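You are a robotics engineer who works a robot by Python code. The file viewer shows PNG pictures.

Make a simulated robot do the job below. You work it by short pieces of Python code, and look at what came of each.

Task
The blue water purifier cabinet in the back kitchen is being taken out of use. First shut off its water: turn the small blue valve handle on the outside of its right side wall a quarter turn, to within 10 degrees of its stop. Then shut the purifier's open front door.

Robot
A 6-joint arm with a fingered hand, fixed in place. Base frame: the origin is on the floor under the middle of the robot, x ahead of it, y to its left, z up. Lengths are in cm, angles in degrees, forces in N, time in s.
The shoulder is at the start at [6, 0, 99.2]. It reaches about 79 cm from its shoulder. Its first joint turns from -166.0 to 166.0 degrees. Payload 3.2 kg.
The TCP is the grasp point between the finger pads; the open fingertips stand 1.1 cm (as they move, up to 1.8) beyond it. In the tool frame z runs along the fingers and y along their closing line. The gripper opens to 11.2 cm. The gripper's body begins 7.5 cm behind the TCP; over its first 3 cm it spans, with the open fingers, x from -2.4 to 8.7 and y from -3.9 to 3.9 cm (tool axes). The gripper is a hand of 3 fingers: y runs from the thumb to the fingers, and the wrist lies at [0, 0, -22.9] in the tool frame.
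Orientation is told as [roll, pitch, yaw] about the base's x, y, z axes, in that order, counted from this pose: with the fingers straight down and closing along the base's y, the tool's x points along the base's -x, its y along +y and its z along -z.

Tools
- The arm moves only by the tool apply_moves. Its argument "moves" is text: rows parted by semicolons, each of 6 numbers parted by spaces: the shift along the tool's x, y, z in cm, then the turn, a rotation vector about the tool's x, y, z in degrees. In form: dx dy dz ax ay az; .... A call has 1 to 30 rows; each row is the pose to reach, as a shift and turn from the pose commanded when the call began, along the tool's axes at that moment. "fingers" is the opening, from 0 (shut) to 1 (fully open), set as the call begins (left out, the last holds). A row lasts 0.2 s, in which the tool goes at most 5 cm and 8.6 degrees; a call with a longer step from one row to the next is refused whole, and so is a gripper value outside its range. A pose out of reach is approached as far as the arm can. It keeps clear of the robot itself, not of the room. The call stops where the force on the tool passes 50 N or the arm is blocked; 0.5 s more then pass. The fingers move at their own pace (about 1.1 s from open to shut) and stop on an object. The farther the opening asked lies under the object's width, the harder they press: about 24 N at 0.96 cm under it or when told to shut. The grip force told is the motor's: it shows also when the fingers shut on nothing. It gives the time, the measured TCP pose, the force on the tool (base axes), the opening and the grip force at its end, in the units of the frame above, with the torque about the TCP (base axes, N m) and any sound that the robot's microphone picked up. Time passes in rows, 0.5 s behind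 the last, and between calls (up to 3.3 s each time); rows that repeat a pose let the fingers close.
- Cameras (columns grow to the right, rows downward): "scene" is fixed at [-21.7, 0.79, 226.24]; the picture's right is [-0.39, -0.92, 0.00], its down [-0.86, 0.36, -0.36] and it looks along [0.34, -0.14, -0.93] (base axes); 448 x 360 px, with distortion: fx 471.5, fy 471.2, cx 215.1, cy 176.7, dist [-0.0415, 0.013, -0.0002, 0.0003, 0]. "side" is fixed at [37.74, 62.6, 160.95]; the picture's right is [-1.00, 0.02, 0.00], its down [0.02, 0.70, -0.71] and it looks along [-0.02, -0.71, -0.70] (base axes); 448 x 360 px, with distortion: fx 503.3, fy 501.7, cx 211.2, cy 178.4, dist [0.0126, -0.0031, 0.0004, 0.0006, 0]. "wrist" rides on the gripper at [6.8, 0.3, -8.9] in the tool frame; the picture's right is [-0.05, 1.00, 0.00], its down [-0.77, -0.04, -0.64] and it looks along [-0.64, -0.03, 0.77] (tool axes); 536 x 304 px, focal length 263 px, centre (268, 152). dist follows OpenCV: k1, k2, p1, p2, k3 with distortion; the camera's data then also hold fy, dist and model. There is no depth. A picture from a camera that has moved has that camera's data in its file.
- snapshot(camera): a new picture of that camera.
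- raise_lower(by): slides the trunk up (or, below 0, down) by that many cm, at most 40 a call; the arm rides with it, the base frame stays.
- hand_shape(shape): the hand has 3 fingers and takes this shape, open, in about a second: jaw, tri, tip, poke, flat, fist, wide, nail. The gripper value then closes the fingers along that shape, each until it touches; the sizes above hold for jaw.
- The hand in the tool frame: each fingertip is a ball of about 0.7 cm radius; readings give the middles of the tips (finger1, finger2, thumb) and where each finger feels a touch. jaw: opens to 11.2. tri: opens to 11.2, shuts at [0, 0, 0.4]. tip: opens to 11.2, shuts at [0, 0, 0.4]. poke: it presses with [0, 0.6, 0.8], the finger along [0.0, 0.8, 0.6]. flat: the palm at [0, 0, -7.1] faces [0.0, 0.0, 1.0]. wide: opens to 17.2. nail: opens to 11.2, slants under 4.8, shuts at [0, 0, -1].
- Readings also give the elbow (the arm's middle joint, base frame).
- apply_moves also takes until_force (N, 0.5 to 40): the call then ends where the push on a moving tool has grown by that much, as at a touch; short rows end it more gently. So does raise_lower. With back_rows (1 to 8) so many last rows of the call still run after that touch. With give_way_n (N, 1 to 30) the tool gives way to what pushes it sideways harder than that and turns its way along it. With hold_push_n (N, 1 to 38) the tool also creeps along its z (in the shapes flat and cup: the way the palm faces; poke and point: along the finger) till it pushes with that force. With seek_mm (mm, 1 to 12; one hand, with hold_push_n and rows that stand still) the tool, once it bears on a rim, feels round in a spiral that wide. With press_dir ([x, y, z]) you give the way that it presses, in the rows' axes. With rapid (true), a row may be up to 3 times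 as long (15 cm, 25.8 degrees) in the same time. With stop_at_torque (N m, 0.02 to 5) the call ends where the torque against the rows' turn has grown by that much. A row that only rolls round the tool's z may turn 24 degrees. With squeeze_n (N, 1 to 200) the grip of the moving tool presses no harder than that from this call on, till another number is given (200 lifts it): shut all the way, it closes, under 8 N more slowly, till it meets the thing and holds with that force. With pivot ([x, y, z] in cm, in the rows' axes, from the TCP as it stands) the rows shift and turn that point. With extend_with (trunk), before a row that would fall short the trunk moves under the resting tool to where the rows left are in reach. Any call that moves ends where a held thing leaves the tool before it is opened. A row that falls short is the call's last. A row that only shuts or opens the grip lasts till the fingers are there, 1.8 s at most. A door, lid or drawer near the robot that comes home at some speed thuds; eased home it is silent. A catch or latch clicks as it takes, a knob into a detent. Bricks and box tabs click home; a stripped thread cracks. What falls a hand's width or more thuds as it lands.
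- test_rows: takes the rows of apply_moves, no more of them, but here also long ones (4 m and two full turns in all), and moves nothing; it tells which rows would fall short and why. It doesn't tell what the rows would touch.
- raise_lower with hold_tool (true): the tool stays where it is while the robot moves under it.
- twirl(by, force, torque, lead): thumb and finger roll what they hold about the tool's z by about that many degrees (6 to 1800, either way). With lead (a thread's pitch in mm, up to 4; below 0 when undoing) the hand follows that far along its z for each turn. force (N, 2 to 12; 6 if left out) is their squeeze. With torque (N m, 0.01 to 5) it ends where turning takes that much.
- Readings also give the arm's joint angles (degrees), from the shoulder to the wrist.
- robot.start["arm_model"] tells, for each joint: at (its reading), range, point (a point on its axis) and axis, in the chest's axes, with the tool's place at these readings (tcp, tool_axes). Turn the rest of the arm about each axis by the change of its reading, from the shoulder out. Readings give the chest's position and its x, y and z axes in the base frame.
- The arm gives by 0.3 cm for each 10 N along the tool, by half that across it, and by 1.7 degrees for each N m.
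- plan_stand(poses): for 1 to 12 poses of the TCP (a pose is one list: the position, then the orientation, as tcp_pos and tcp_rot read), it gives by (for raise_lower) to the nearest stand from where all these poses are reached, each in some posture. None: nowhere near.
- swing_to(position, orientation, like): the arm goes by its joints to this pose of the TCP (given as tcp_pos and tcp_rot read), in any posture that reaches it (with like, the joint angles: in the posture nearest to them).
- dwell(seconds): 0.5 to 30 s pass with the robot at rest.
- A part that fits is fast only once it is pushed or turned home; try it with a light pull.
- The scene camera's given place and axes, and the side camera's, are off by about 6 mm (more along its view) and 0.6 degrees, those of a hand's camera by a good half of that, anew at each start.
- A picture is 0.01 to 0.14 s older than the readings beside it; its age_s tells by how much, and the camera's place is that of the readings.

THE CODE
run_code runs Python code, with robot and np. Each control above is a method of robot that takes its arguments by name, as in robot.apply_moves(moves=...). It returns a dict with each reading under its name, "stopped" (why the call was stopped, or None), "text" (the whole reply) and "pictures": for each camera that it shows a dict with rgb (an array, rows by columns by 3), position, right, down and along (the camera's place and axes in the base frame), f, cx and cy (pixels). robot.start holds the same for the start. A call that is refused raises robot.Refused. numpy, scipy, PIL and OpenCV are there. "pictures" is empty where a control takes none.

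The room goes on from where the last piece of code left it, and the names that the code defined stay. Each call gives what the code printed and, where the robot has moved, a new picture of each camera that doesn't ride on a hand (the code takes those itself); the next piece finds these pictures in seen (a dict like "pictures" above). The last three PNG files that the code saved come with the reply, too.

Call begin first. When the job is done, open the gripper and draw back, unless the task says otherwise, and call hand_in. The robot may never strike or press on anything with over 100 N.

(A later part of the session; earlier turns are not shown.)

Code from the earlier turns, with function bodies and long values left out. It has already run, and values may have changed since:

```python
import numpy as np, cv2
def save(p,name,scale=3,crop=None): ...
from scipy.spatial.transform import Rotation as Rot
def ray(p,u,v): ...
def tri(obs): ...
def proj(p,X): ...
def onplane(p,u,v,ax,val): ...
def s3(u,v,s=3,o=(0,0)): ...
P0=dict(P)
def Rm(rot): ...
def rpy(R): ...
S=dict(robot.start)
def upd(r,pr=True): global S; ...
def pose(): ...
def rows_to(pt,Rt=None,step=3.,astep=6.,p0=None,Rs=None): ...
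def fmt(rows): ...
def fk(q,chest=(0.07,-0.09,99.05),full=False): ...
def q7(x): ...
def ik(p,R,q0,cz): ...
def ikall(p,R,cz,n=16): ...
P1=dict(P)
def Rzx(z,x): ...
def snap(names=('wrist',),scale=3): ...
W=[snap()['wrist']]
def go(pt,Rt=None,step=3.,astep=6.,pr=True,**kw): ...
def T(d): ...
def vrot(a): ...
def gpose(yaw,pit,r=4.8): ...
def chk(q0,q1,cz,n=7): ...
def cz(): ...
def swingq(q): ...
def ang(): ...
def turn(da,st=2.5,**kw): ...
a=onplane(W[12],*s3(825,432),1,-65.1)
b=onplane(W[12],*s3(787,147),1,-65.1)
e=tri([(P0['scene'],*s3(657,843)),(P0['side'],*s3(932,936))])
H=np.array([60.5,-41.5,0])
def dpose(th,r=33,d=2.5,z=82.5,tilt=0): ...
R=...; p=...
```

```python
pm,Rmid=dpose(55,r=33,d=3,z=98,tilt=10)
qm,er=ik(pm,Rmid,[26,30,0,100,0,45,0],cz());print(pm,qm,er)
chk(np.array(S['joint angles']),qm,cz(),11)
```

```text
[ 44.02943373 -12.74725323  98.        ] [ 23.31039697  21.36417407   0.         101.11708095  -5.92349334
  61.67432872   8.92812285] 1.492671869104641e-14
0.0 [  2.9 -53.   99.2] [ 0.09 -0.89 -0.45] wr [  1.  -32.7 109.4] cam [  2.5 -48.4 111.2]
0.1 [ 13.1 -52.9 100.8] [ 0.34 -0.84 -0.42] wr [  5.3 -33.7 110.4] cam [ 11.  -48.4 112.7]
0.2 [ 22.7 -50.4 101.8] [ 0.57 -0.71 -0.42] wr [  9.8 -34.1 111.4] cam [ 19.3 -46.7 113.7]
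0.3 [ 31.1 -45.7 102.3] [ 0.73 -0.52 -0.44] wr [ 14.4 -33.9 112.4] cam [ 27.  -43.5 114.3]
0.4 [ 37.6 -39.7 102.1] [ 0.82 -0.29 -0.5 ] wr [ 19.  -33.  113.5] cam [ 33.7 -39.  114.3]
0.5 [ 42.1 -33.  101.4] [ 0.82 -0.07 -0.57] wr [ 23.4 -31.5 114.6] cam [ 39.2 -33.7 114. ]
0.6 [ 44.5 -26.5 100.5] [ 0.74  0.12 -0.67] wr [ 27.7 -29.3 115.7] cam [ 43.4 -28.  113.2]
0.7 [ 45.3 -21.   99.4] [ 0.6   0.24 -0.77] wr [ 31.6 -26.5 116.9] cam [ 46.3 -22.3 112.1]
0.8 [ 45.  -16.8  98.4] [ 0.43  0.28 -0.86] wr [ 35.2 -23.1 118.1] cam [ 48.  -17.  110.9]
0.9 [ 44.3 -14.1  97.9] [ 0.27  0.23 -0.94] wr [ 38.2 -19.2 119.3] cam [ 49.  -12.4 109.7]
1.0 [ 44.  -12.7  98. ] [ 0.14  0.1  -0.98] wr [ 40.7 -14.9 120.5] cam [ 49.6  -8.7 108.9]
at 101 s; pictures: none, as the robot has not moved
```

```python
r=swingq(qm)
D=[snap()['wrist']];save(D[-1],'w3.png')
p,R=dpose(86,r=33,d=5,z=93,tilt=17)
r=go(p,R,until_force=6,fingers=0.0,squeeze_n=10)
D.append(snap()['wrist'])
```

```text
t: 103.7
tcp_pos: [43.94, -12.6, 97.89]
tcp_rot: [0.0, 10.1, -144.9]
contact_force: [0.4, 0.0, 0.5]
wrist_torque: [-0.01, 0.01, -0.01]
opening: 4.08
finger_force: 0.0
shape: jaw
fingertips: [[0.97, 2.7, 0.39], [-1.0, 2.76, 0.4], [-0.04, -2.82, 0.36]]
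joint angles: [23.2, 21.3, 0.0, 101.2, -5.8, 61.6, 8.9]
elbow: [18.79, -5.05, 131.68]
trunk travel left (down, up): [-53.7, 5.3]
chest position: [-0.01, -0.03, 105.37]
chest axes: [[1.0, 0.0, 0.0001], [0.0, 1.0, 0.0], [-0.0001, 0.0, 1.0]]
t: 112.3
tcp_pos: [63.16, -8.18, 92.86]
tcp_rot: [0.2, 16.8, -176.2]
contact_force: [-0.9, -0.1, 0.0]
wrist_torque: [0.0, -0.01, 0.04]
opening: 0.0
finger_force: 10.3
shape: jaw
fingertips: [[0.99, 0.03, 0.38], [-1.05, 0.11, 0.39], [0.06, -0.24, 0.28]]
joint angles: [9.6, 52.6, 0.0, 57.7, -12.4, 62.6, 57.5]
elbow: [31.45, -4.59, 120.48]
joints allow a turn about the tool's z of: [110.0, -230.0]
trunk travel left (down, up): [-53.7, 5.3]
chest position: [-0.01, -0.03, 105.37]
chest axes: [[1.0, 0.0, 0.0001], [0.0, 1.0, 0.0], [-0.0001, 0.0, 1.0]]
at 113 s; pictures: scene, side, w3.png, wrist.png
```

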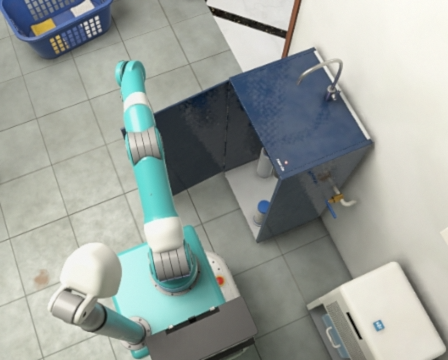

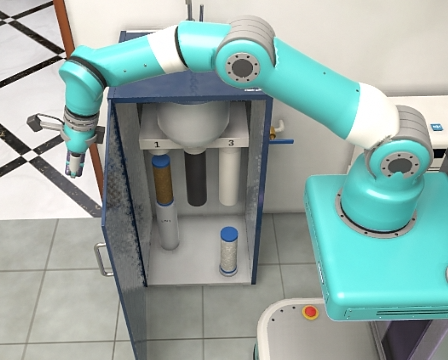

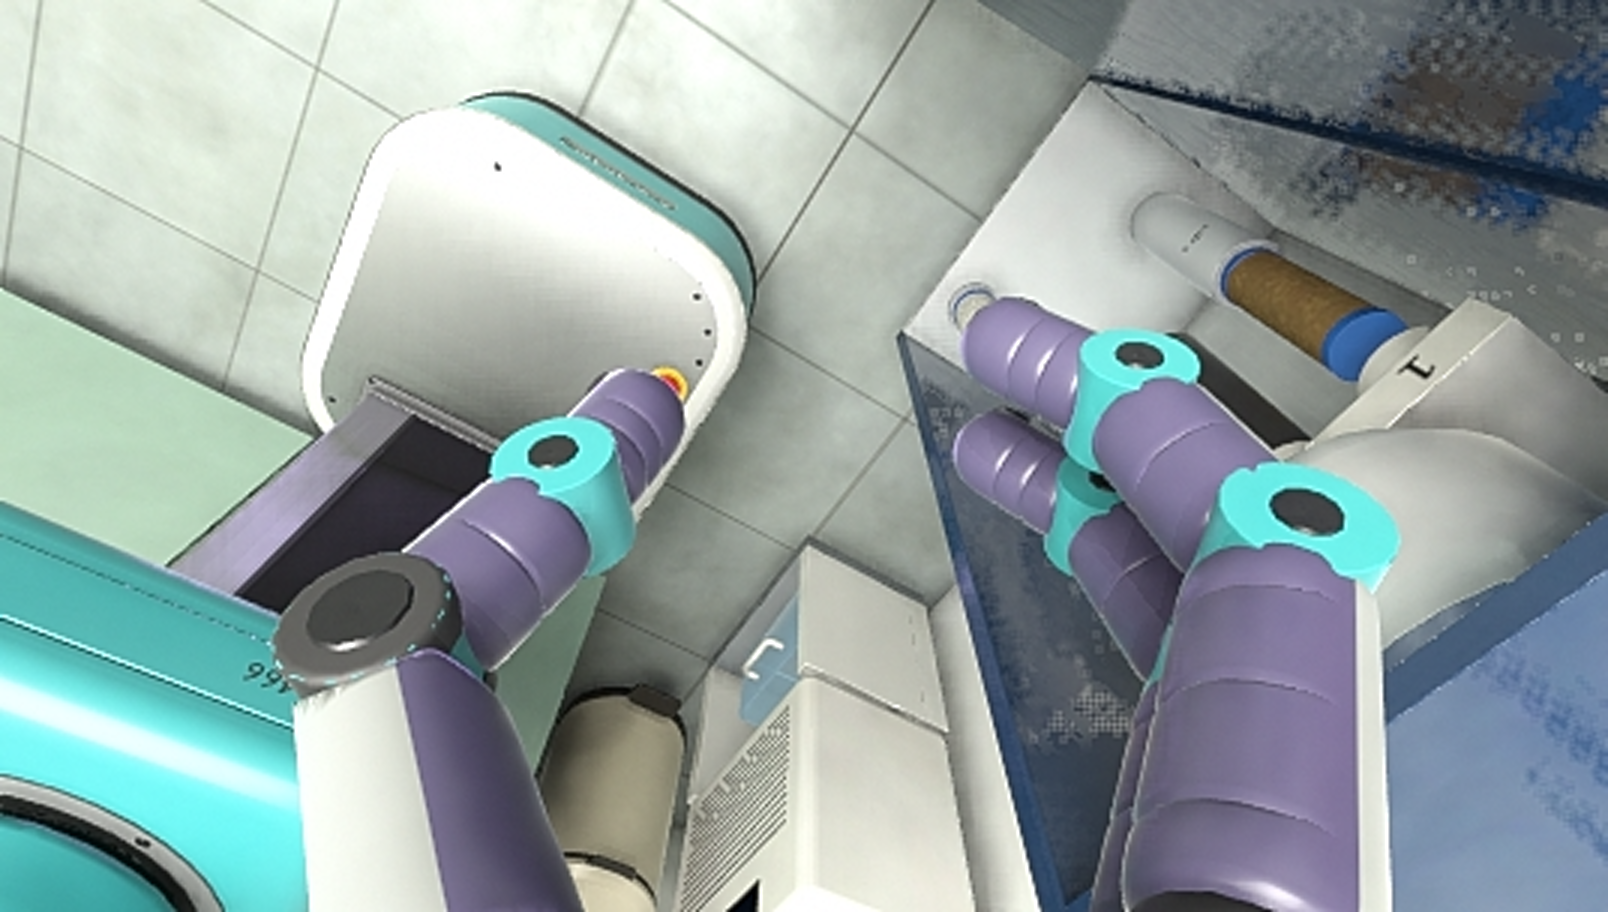

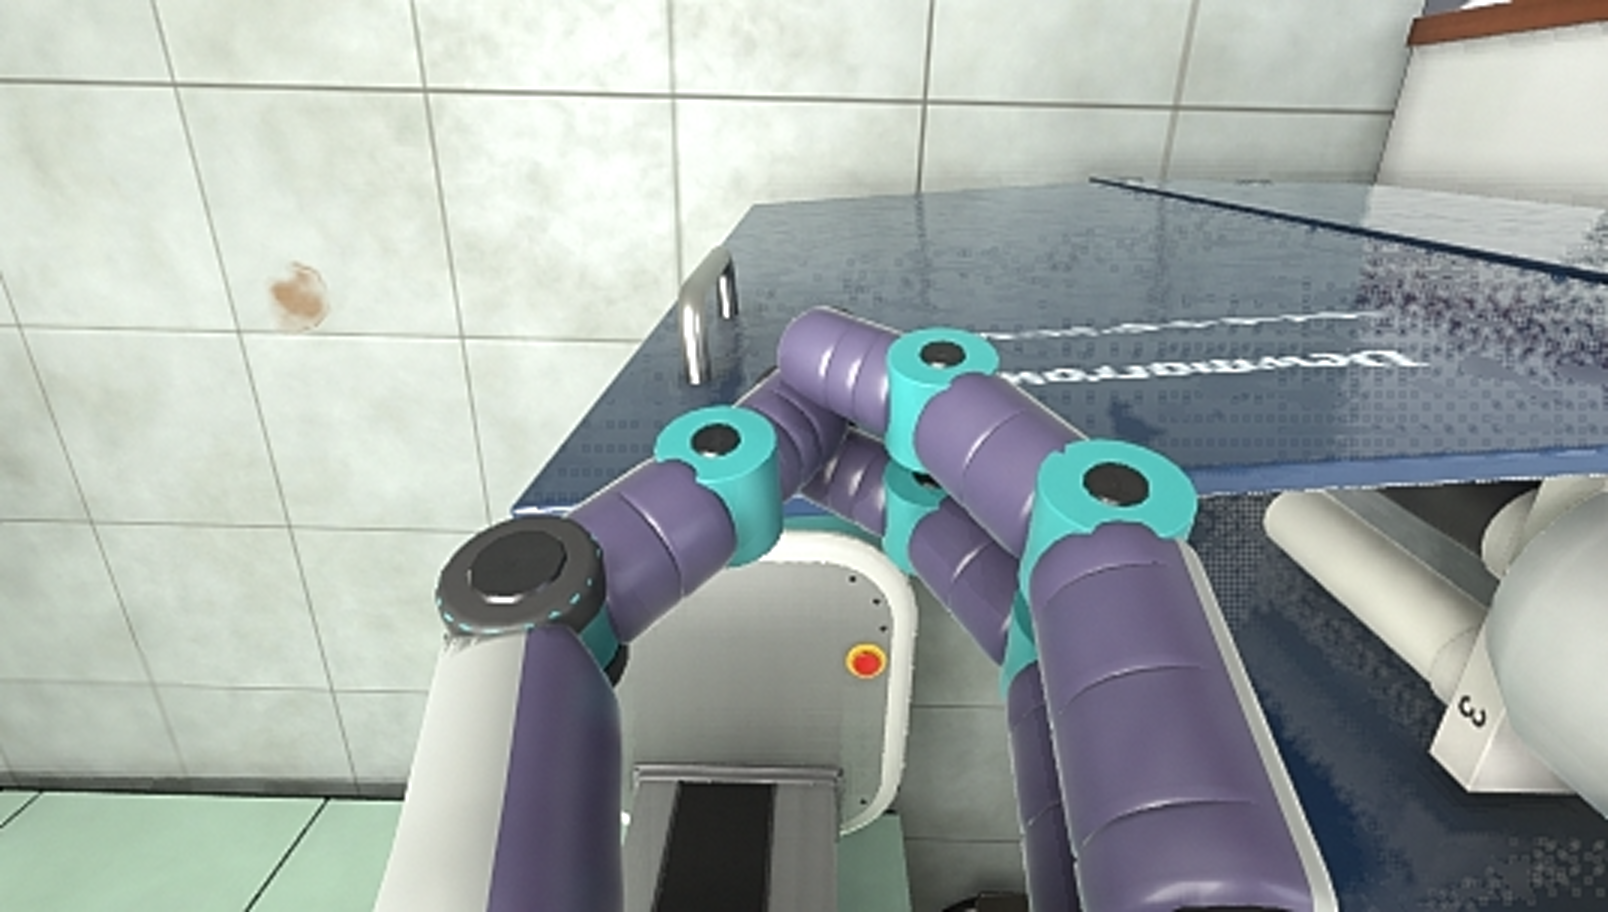

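```python
for uv in [(513,509),(1200,472),(1600,447),(1600,478)]: print(onplane(D[1],*s3(*uv),2,85.8))
print(tri([(D[1],*s3(513,511)),(P1['wrist'],*s3(1518,858)),(P1['side'],*s3(305,680))]))
print('handle',tri([(D[1],*s3(695,380)),(P1['side'],*s3(318,735))]))
p,R=dpose(86,r=33,d=5,z=82.5,tilt=17)
r=go(p,R,step=1.5,until_force=4)
D.append(snap()['wrist'])
```

```text
[57.82 -0.75 85.8 ]
[ 59.27 -17.62  85.8 ]
[ 60.17 -26.96  85.8 ]
[ 59.37 -27.29  85.8 ]
(array([57.51, -0.59, 85.65]), [0.16, 0.15, 0.1])
handle (array([58.33, -3.88, 75.92]), [0.14, 0.14])
t: 119.1
tcp_pos: [63.4, -8.31, 82.59]
tcp_rot: [-0.1, 16.9, -175.9]
contact_force: [0.5, -0.1, 0.7]
wrist_torque: [0.0, -0.02, 0.01]
opening: 0.0
finger_force: 9.6
shape: jaw
fingertips: [[0.99, 0.03, 0.38], [-1.05, 0.11, 0.39], [0.06, -0.24, 0.28]]
joint angles: [9.9, 62.4, 0.0, 60.9, -5.9, 47.1, 59.4]
elbow: [33.5, -4.58, 115.93]
joints allow a turn about the tool's z of: [110.0, -230.0]
trunk travel left (down, up): [-53.7, 5.3]
chest position: [0.01, -0.03, 105.37]
chest axes: [[1.0, 0.0, -0.0001], [0.0, 1.0, 0.0], [0.0001, 0.0, 1.0]]
at 119 s; pictures: scene, side, wrist.png
```

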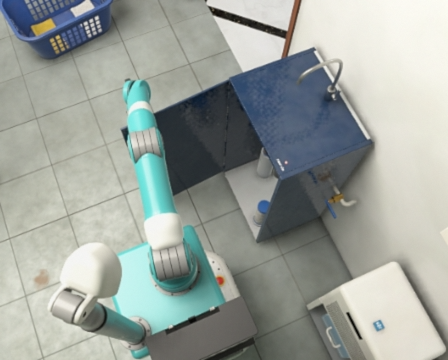

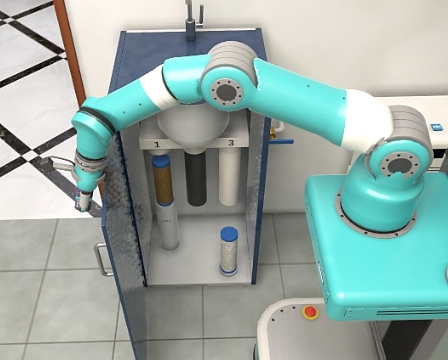

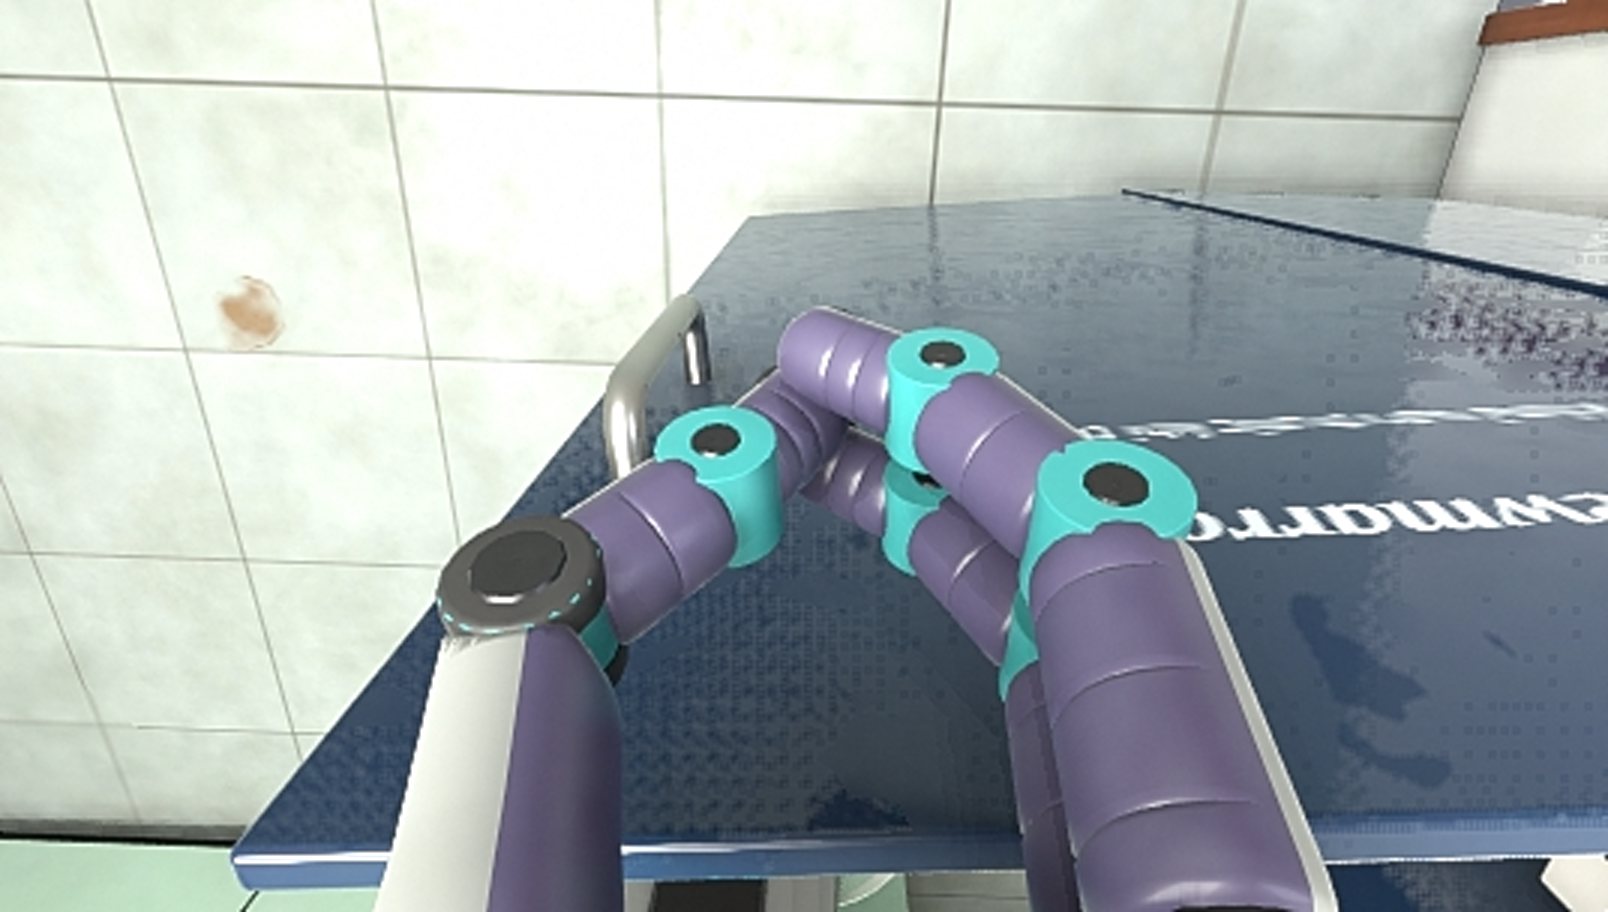

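```python
def tl(th): return float(np.interp(th,[0,40,86],[-5,0,17]))
def dd(th): return float(np.interp(th,[0,40,78,86],[2.5,2.5,3,5]))
def arc(t0,t1,st=2.,**kw):
    p,R=pose();n=int(np.ceil(abs(t1-t0)/st));rows=[]
    for k in range(1,n+1):
        th=t0+(t1-t0)*k/n
        pt,Rt=dpose(th,r=33,d=dd(th),z=82.5,tilt=tl(th))
        rows.append(np.r_[R.T@(pt-p),Rot.from_matrix(R.T@Rt).as_rotvec(degrees=True)])
    return upd(robot.apply_moves(moves=fmt(rows),**kw))
r=arc(86,60,until_force=10)
D.append(snap()['wrist'])
```

```text
t: 128.7
tcp_pos: [46.26, -11.52, 82.62]
tcp_rot: [0.2, 7.6, -149.8]
contact_force: [0.0, 0.4, -0.3]
wrist_torque: [0.02, -0.01, 0.0]
opening: 0.0
finger_force: 9.9
shape: jaw
fingertips: [[0.99, 0.03, 0.38], [-1.05, 0.11, 0.39], [0.06, -0.24, 0.28]]
joint angles: [19.1, 42.3, 0.0, 103.6, 2.7, 34.4, 22.2]
elbow: [27.15, -7.37, 124.98]
joints allow a turn about the tool's z of: [150.0, -190.0]
trunk travel left (down, up): [-53.7, 5.3]
chest position: [0.0, -0.03, 105.37]
chest axes: [[1.0, 0.0, 0.0001], [0.0, 1.0, -0.0001], [-0.0001, 0.0001, 1.0]]
at 129 s; pictures: scene, side, wrist.png
```

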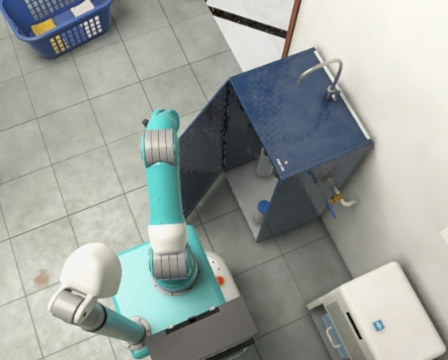

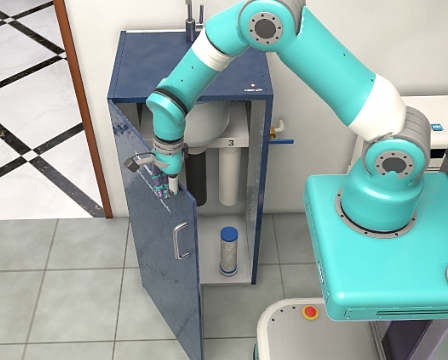

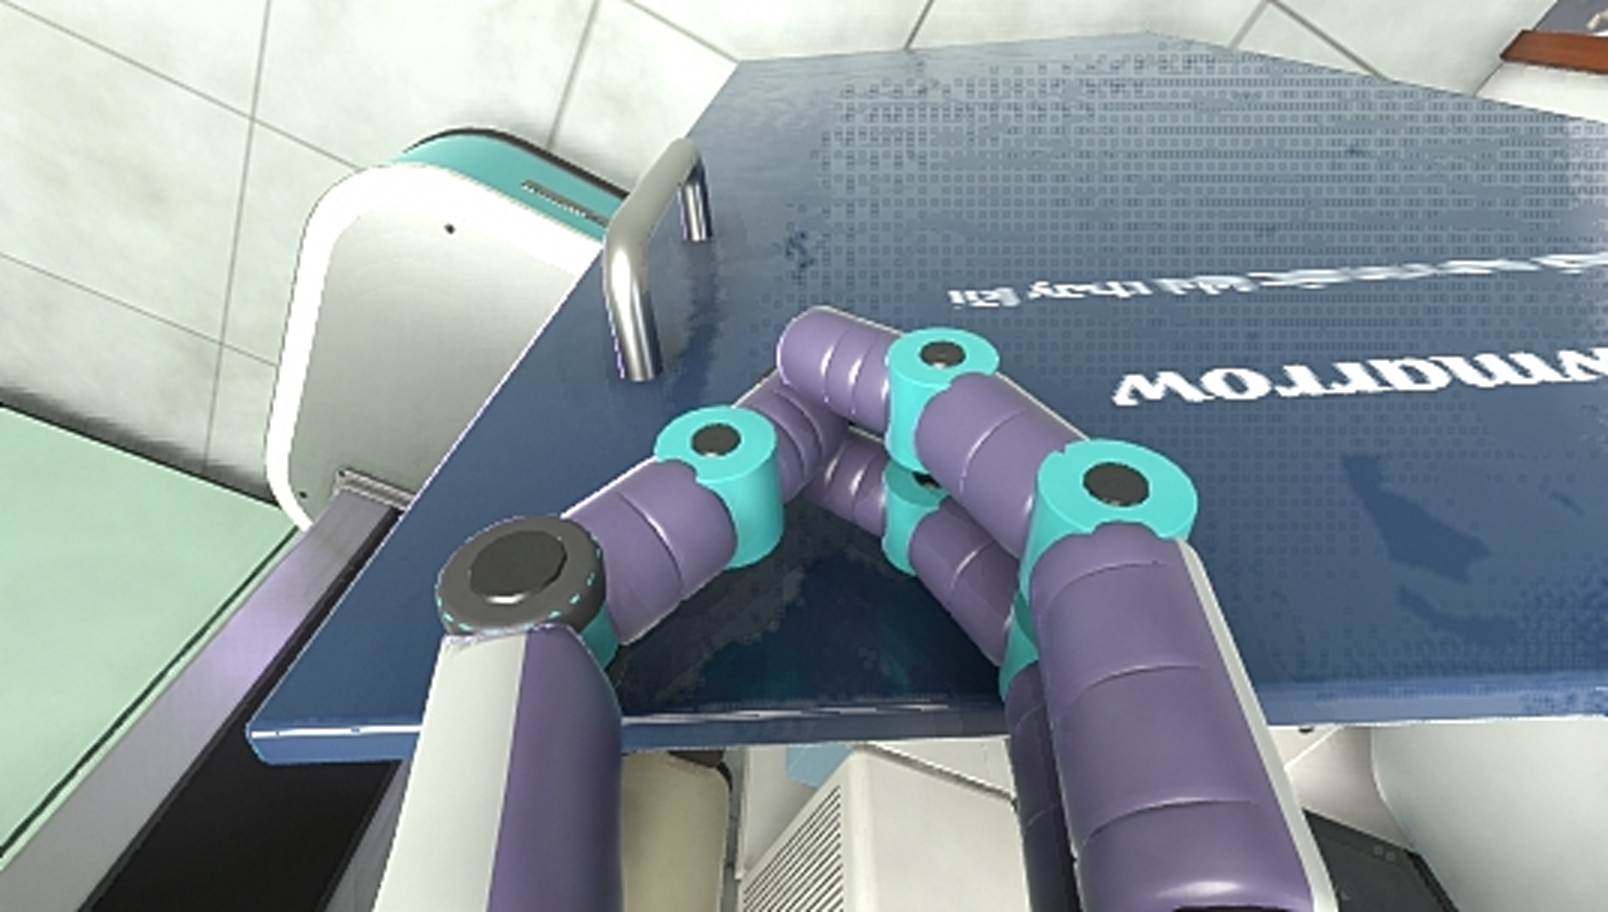

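```python
r=arc(60,34,until_force=8)
if not r['stopped']: r=arc(34,8,until_force=8)
D.append(snap()['wrist'])
```

```text
t: 137.5
tcp_pos: [34.49, -21.0, 82.37]
tcp_rot: [0.0, -0.6, -124.2]
contact_force: [-0.3, -0.4, 0.5]
wrist_torque: [0.0, 0.01, 0.02]
opening: 0.0
finger_force: 10.1
shape: jaw
fingertips: [[0.99, 0.03, 0.38], [-1.05, 0.11, 0.39], [0.06, -0.24, 0.28]]
joint angles: [35.9, 36.9, 0.0, 116.0, -9.4, 31.4, -8.4]
elbow: [22.6, -11.9, 126.78]
joints allow a turn about the tool's z of: [180.0, -160.0]
trunk travel left (down, up): [-53.7, 5.3]
chest position: [-0.01, -0.03, 105.37]
chest axes: [[1.0, 0.0, 0.0001], [0.0, 1.0, 0.0], [-0.0001, 0.0, 1.0]]
t: 144.0
tcp_pos: [28.12, -34.49, 82.51]
tcp_rot: [-0.2, -3.7, -98.0]
contact_force: [-0.7, 0.4, -0.2]
wrist_torque: [0.01, -0.01, -0.03]
opening: 0.0
finger_force: 9.8
shape: jaw
fingertips: [[0.99, 0.03, 0.38], [-1.05, 0.11, 0.39], [0.06, -0.24, 0.28]]
joint angles: [55.9, 42.1, 0.0, 103.4, -14.5, 37.0, -53.2]
elbow: [18.51, -18.42, 125.13]
joints allow a turn about the tool's z of: [220.0, -120.0]
trunk travel left (down, up): [-53.7, 5.3]
chest position: [0.0, -0.04, 105.37]
chest axes: [[1.0, 0.0, 0.0], [0.0, 1.0, 0.0001], [0.0, -0.0001, 1.0]]
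heard: click
at 144 s; pictures: scene, side, wrist.png
```

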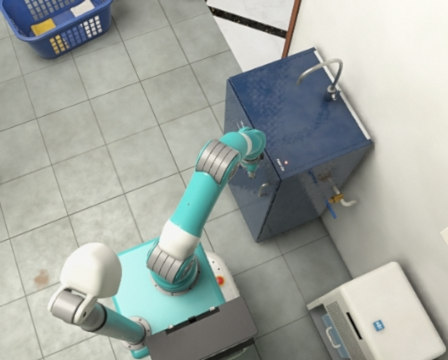

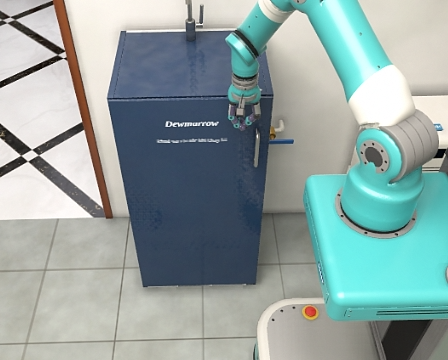

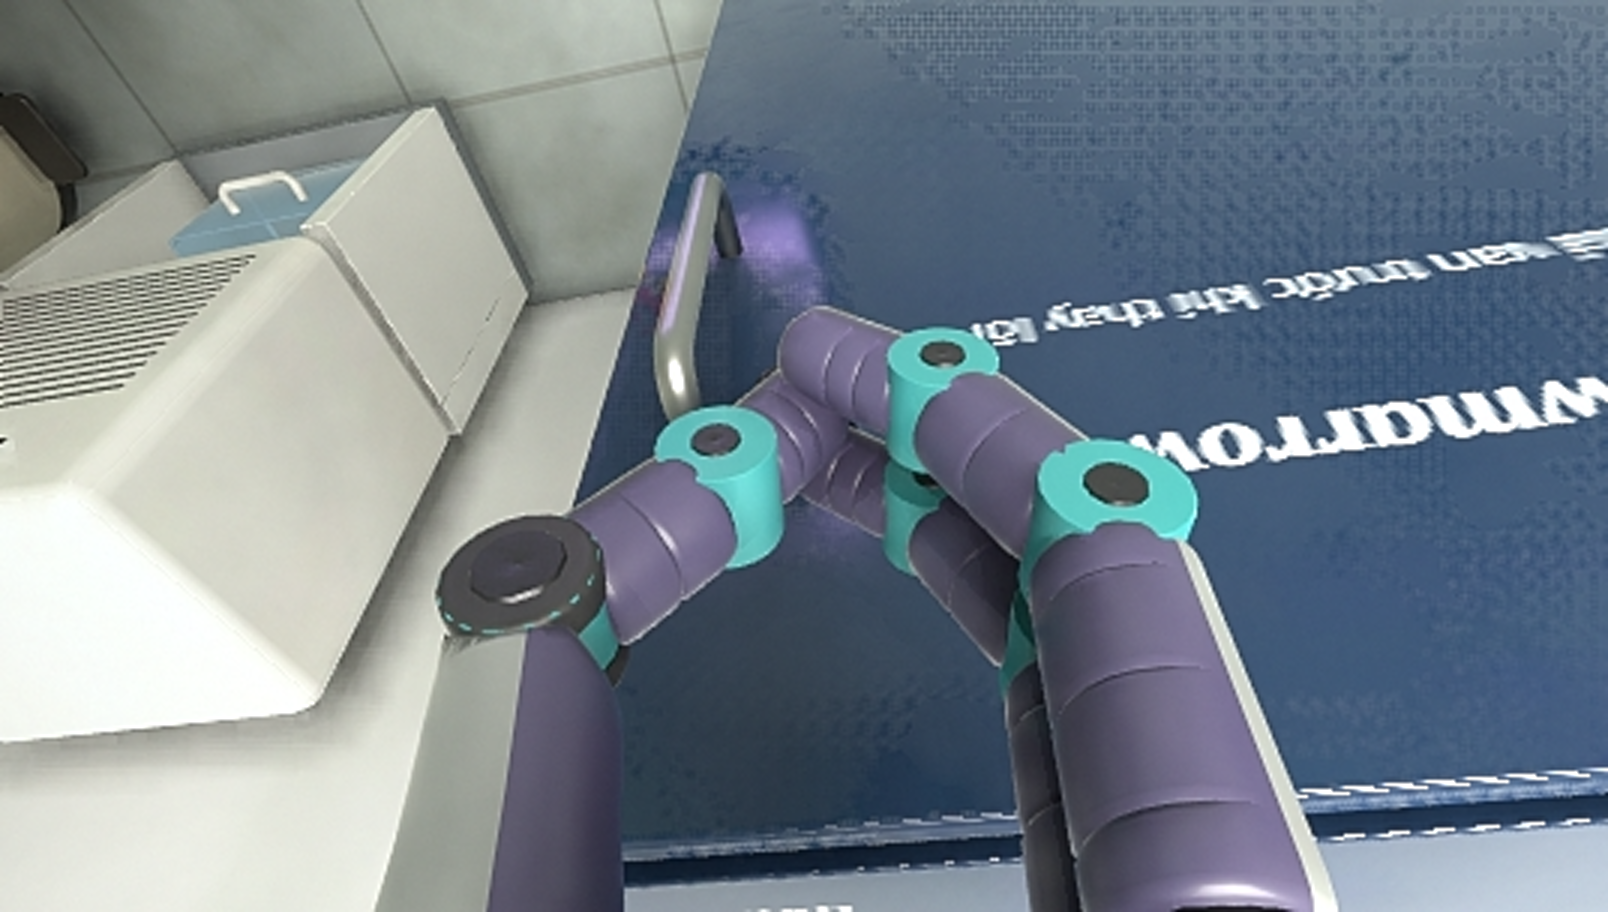

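```python
p,R=dpose(0,r=33,d=3.5,z=82.5,tilt=-5)
r=go(p,R,step=1,astep=3,until_force=4,pr=False);print(r['tcp_pos'],r['contact_force'],r['stopped'])
D.append(snap()['wrist']);save(D[-1],'w2.png')
r=go(p+[0,-2.5,0],R,step=.2,until_force=4)
D.append(snap()['wrist']);save(D[-1],'w3.png')
pp,RR=pose()
r=go(pp+[0,3,0],R,step=1,pr=False)
r=go([26,-36,95],Rzx([0,-.35,-1],[0,1,0]),step=2,until_force=6)
D.append(snap()['wrist'])
```

```text
[27.54, -38.15, 82.62] [0.1, -0.5, -0.4] None
t: 152.9
tcp_pos: [27.57, -39.52, 82.49]
tcp_rot: [0.0, -5.4, -89.8]
contact_force: [-0.5, 2.7, -0.3]
wrist_torque: [-0.01, 0.01, 0.03]
opening: 0.0
finger_force: 10.0
shape: jaw
fingertips: [[0.99, 0.03, 0.38], [-1.05, 0.11, 0.39], [0.06, -0.24, 0.28]]
touch: [-, [-1.59, 1.5, -0.8], -]
joint angles: [60.0, 46.5, 0.0, 93.7, -15.2, 40.8, -66.9]
elbow: [17.77, -20.62, 122.93]
joints allow a turn about the tool's z of: [240.0, -100.0]
trunk travel left (down, up): [-53.7, 5.3]
chest position: [0.0, -0.01, 105.37]
chest axes: [[1.0, 0.0001, 0.0], [-0.0001, 1.0, -0.0002], [0.0, 0.0002, 1.0]]
stopped in row 11: the force on the tool changed by as much as was asked; the commanded pose now lies on the row's line, as far along as the tool got
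t: 161.7
tcp_pos: [26.08, -35.82, 94.84]
tcp_rot: [-0.2, -18.9, -90.1]
contact_force: [0.3, 0.4, 0.3]
wrist_torque: [0.02, 0.0, 0.05]
opening: 0.0
finger_force: 10.1
shape: jaw
fingertips: [[0.99, 0.03, 0.38], [-1.05, 0.11, 0.39], [0.06, -0.24, 0.28]]
joint angles: [54.6, 20.6, 0.0, 112.4, -30.3, 38.7, -48.7]
elbow: [13.98, -11.05, 131.98]
joints allow a turn about the tool's z of: [220.0, -120.0]
trunk travel left (down, up): [-53.7, 5.3]
chest position: [0.0, -0.03, 105.37]
chest axes: [[1.0, 0.0, 0.0], [0.0, 1.0, 0.0], [0.0, 0.0, 1.0]]
at 162 s; pictures: scene, side, w2.png, w3.png, wrist.png
```

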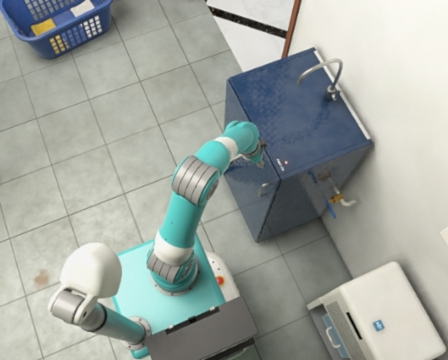

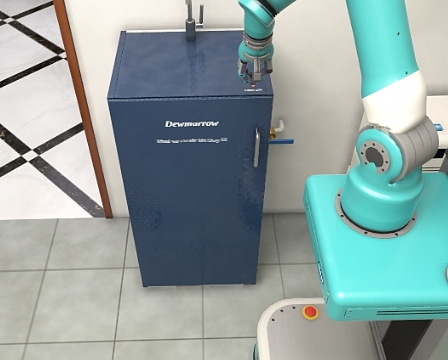

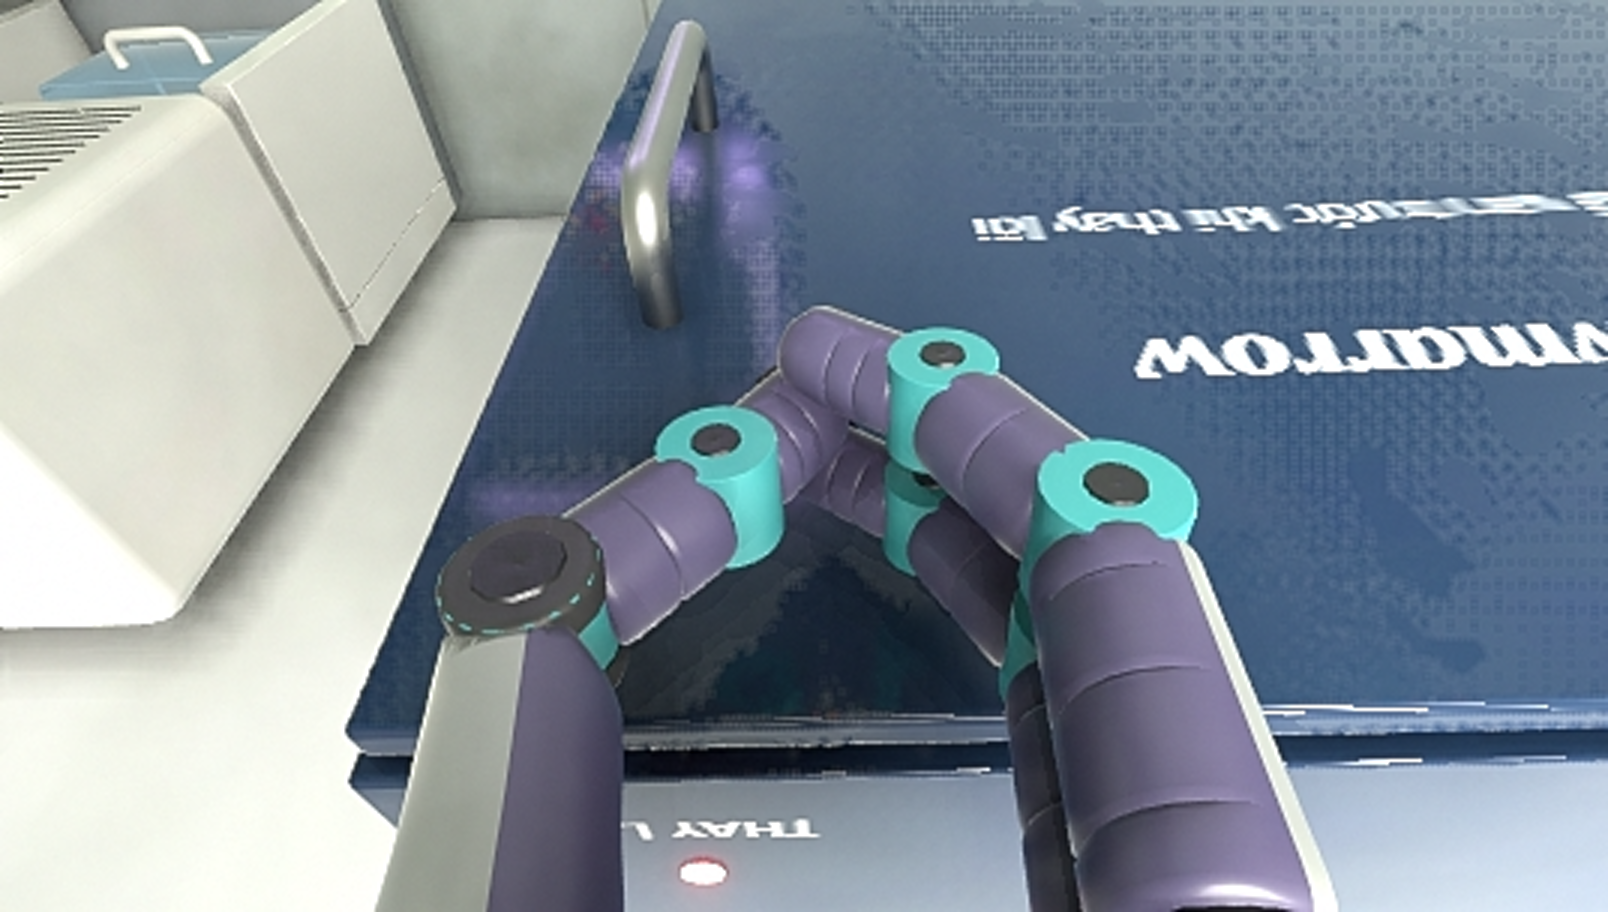

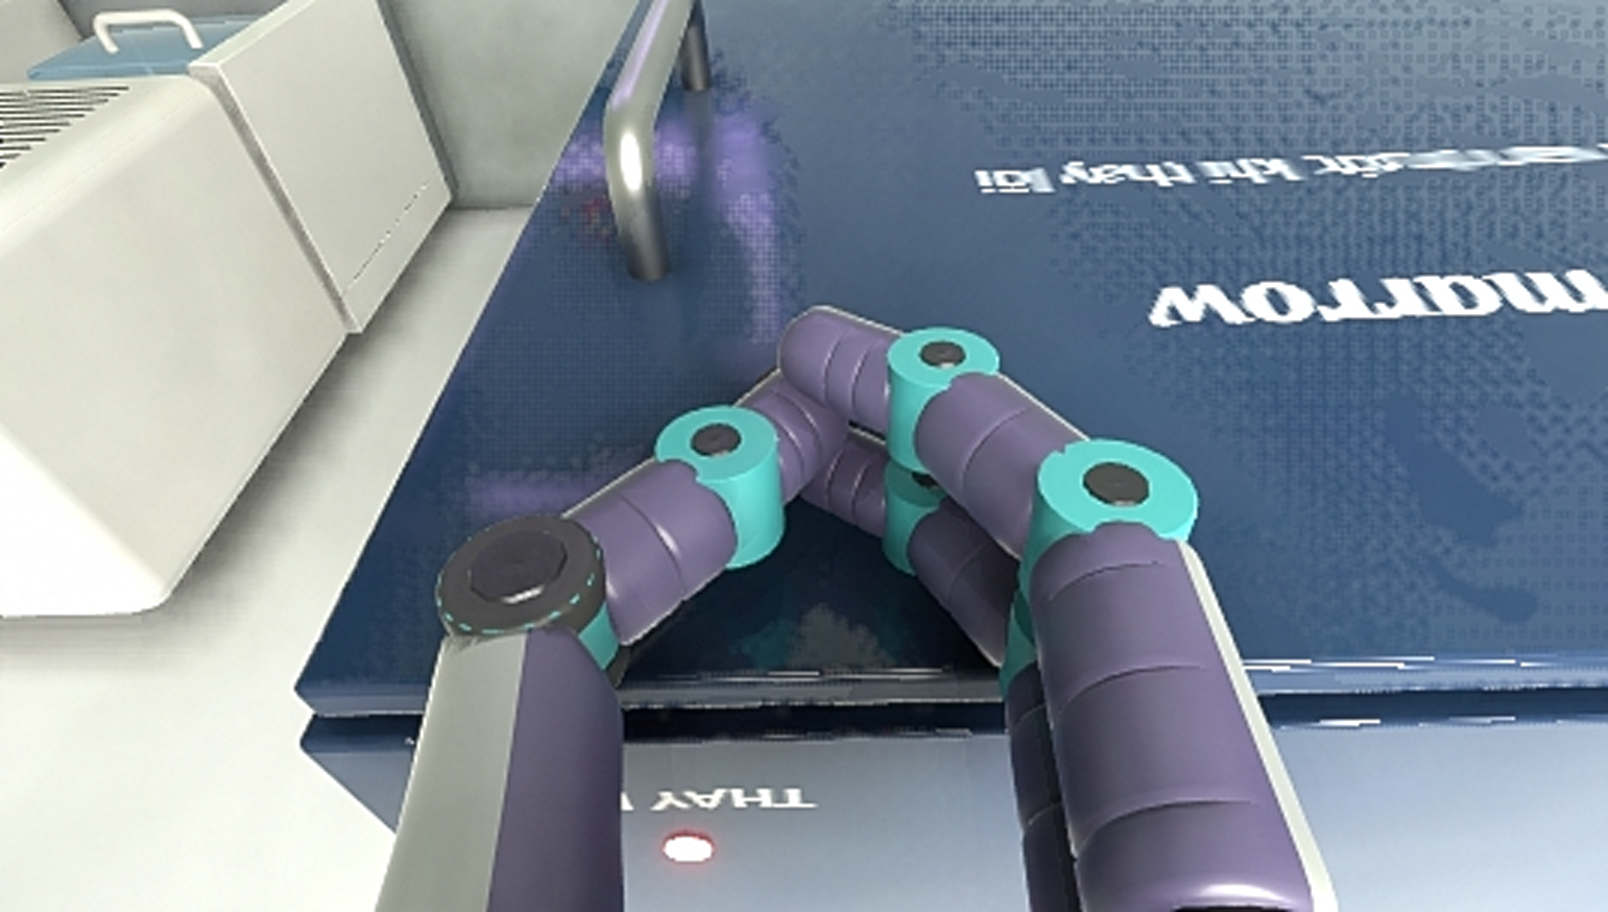

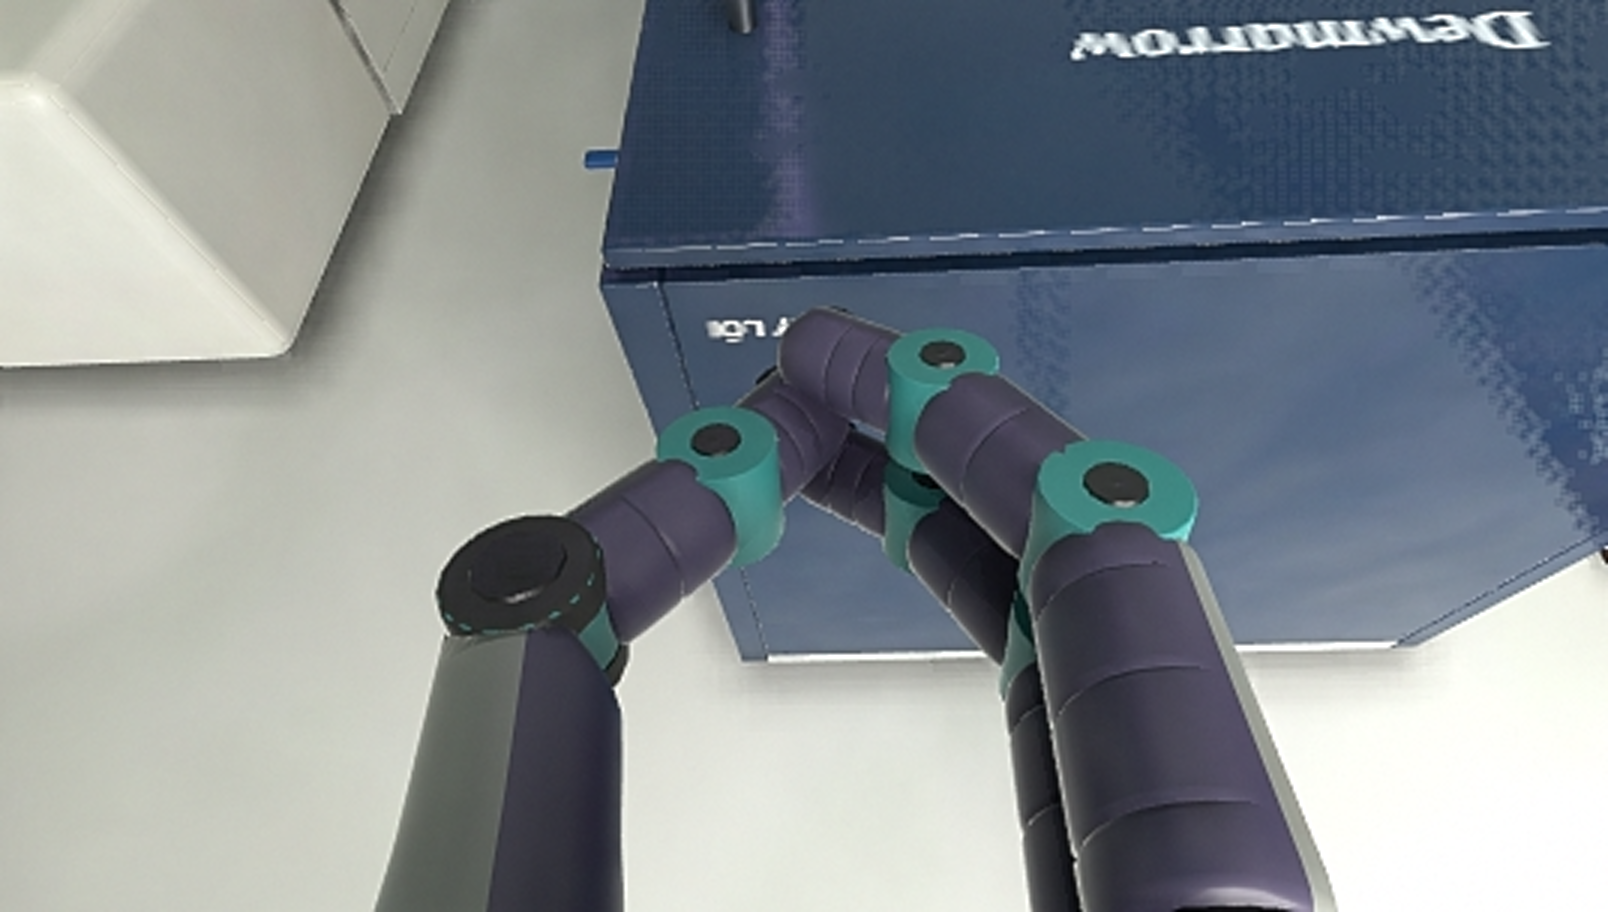

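```python
r=go([38,-18,100],Rzx([0,0,-1],[0.3,1,0]),until_force=8,pr=False)
r=upd(robot.apply_moves(moves=';'.join(['0 0 0 0 0 0']*4),fingers=1,squeeze_n=200))
r=upd(robot.dwell(seconds=3),False)
F=snap(('wrist','side','scene'))
```

```text
t: 174.5
tcp_pos: [38.04, -18.11, 99.95]
tcp_rot: [0.0, -0.4, -106.7]
contact_force: [0.1, -0.4, 1.0]
mean force: [-0.11, -0.01, 0.32]
wrist_torque: [0.01, 0.0, 0.02]
opening: 11.13
finger_force: 0.0
shape: jaw
fingertips: [[1.03, 6.31, 0.54], [-1.02, 6.27, 0.49], [-0.04, -6.31, 0.26]]
joint angles: [29.1, 17.8, 0.0, 101.0, -20.4, 71.9, -32.1]
elbow: [16.67, -6.06, 132.54]
joints allow a turn about the tool's z of: [200.0, -140.0]
trunk travel left (down, up): [-53.7, 5.3]
chest position: [0.0, -0.03, 105.37]
chest axes: [[1.0, 0.0, 0.0], [0.0, 1.0, 0.0], [0.0, 0.0, 1.0]]
at 178 s; pictures: scene, side, wrist.png, side.png, scene.png
```

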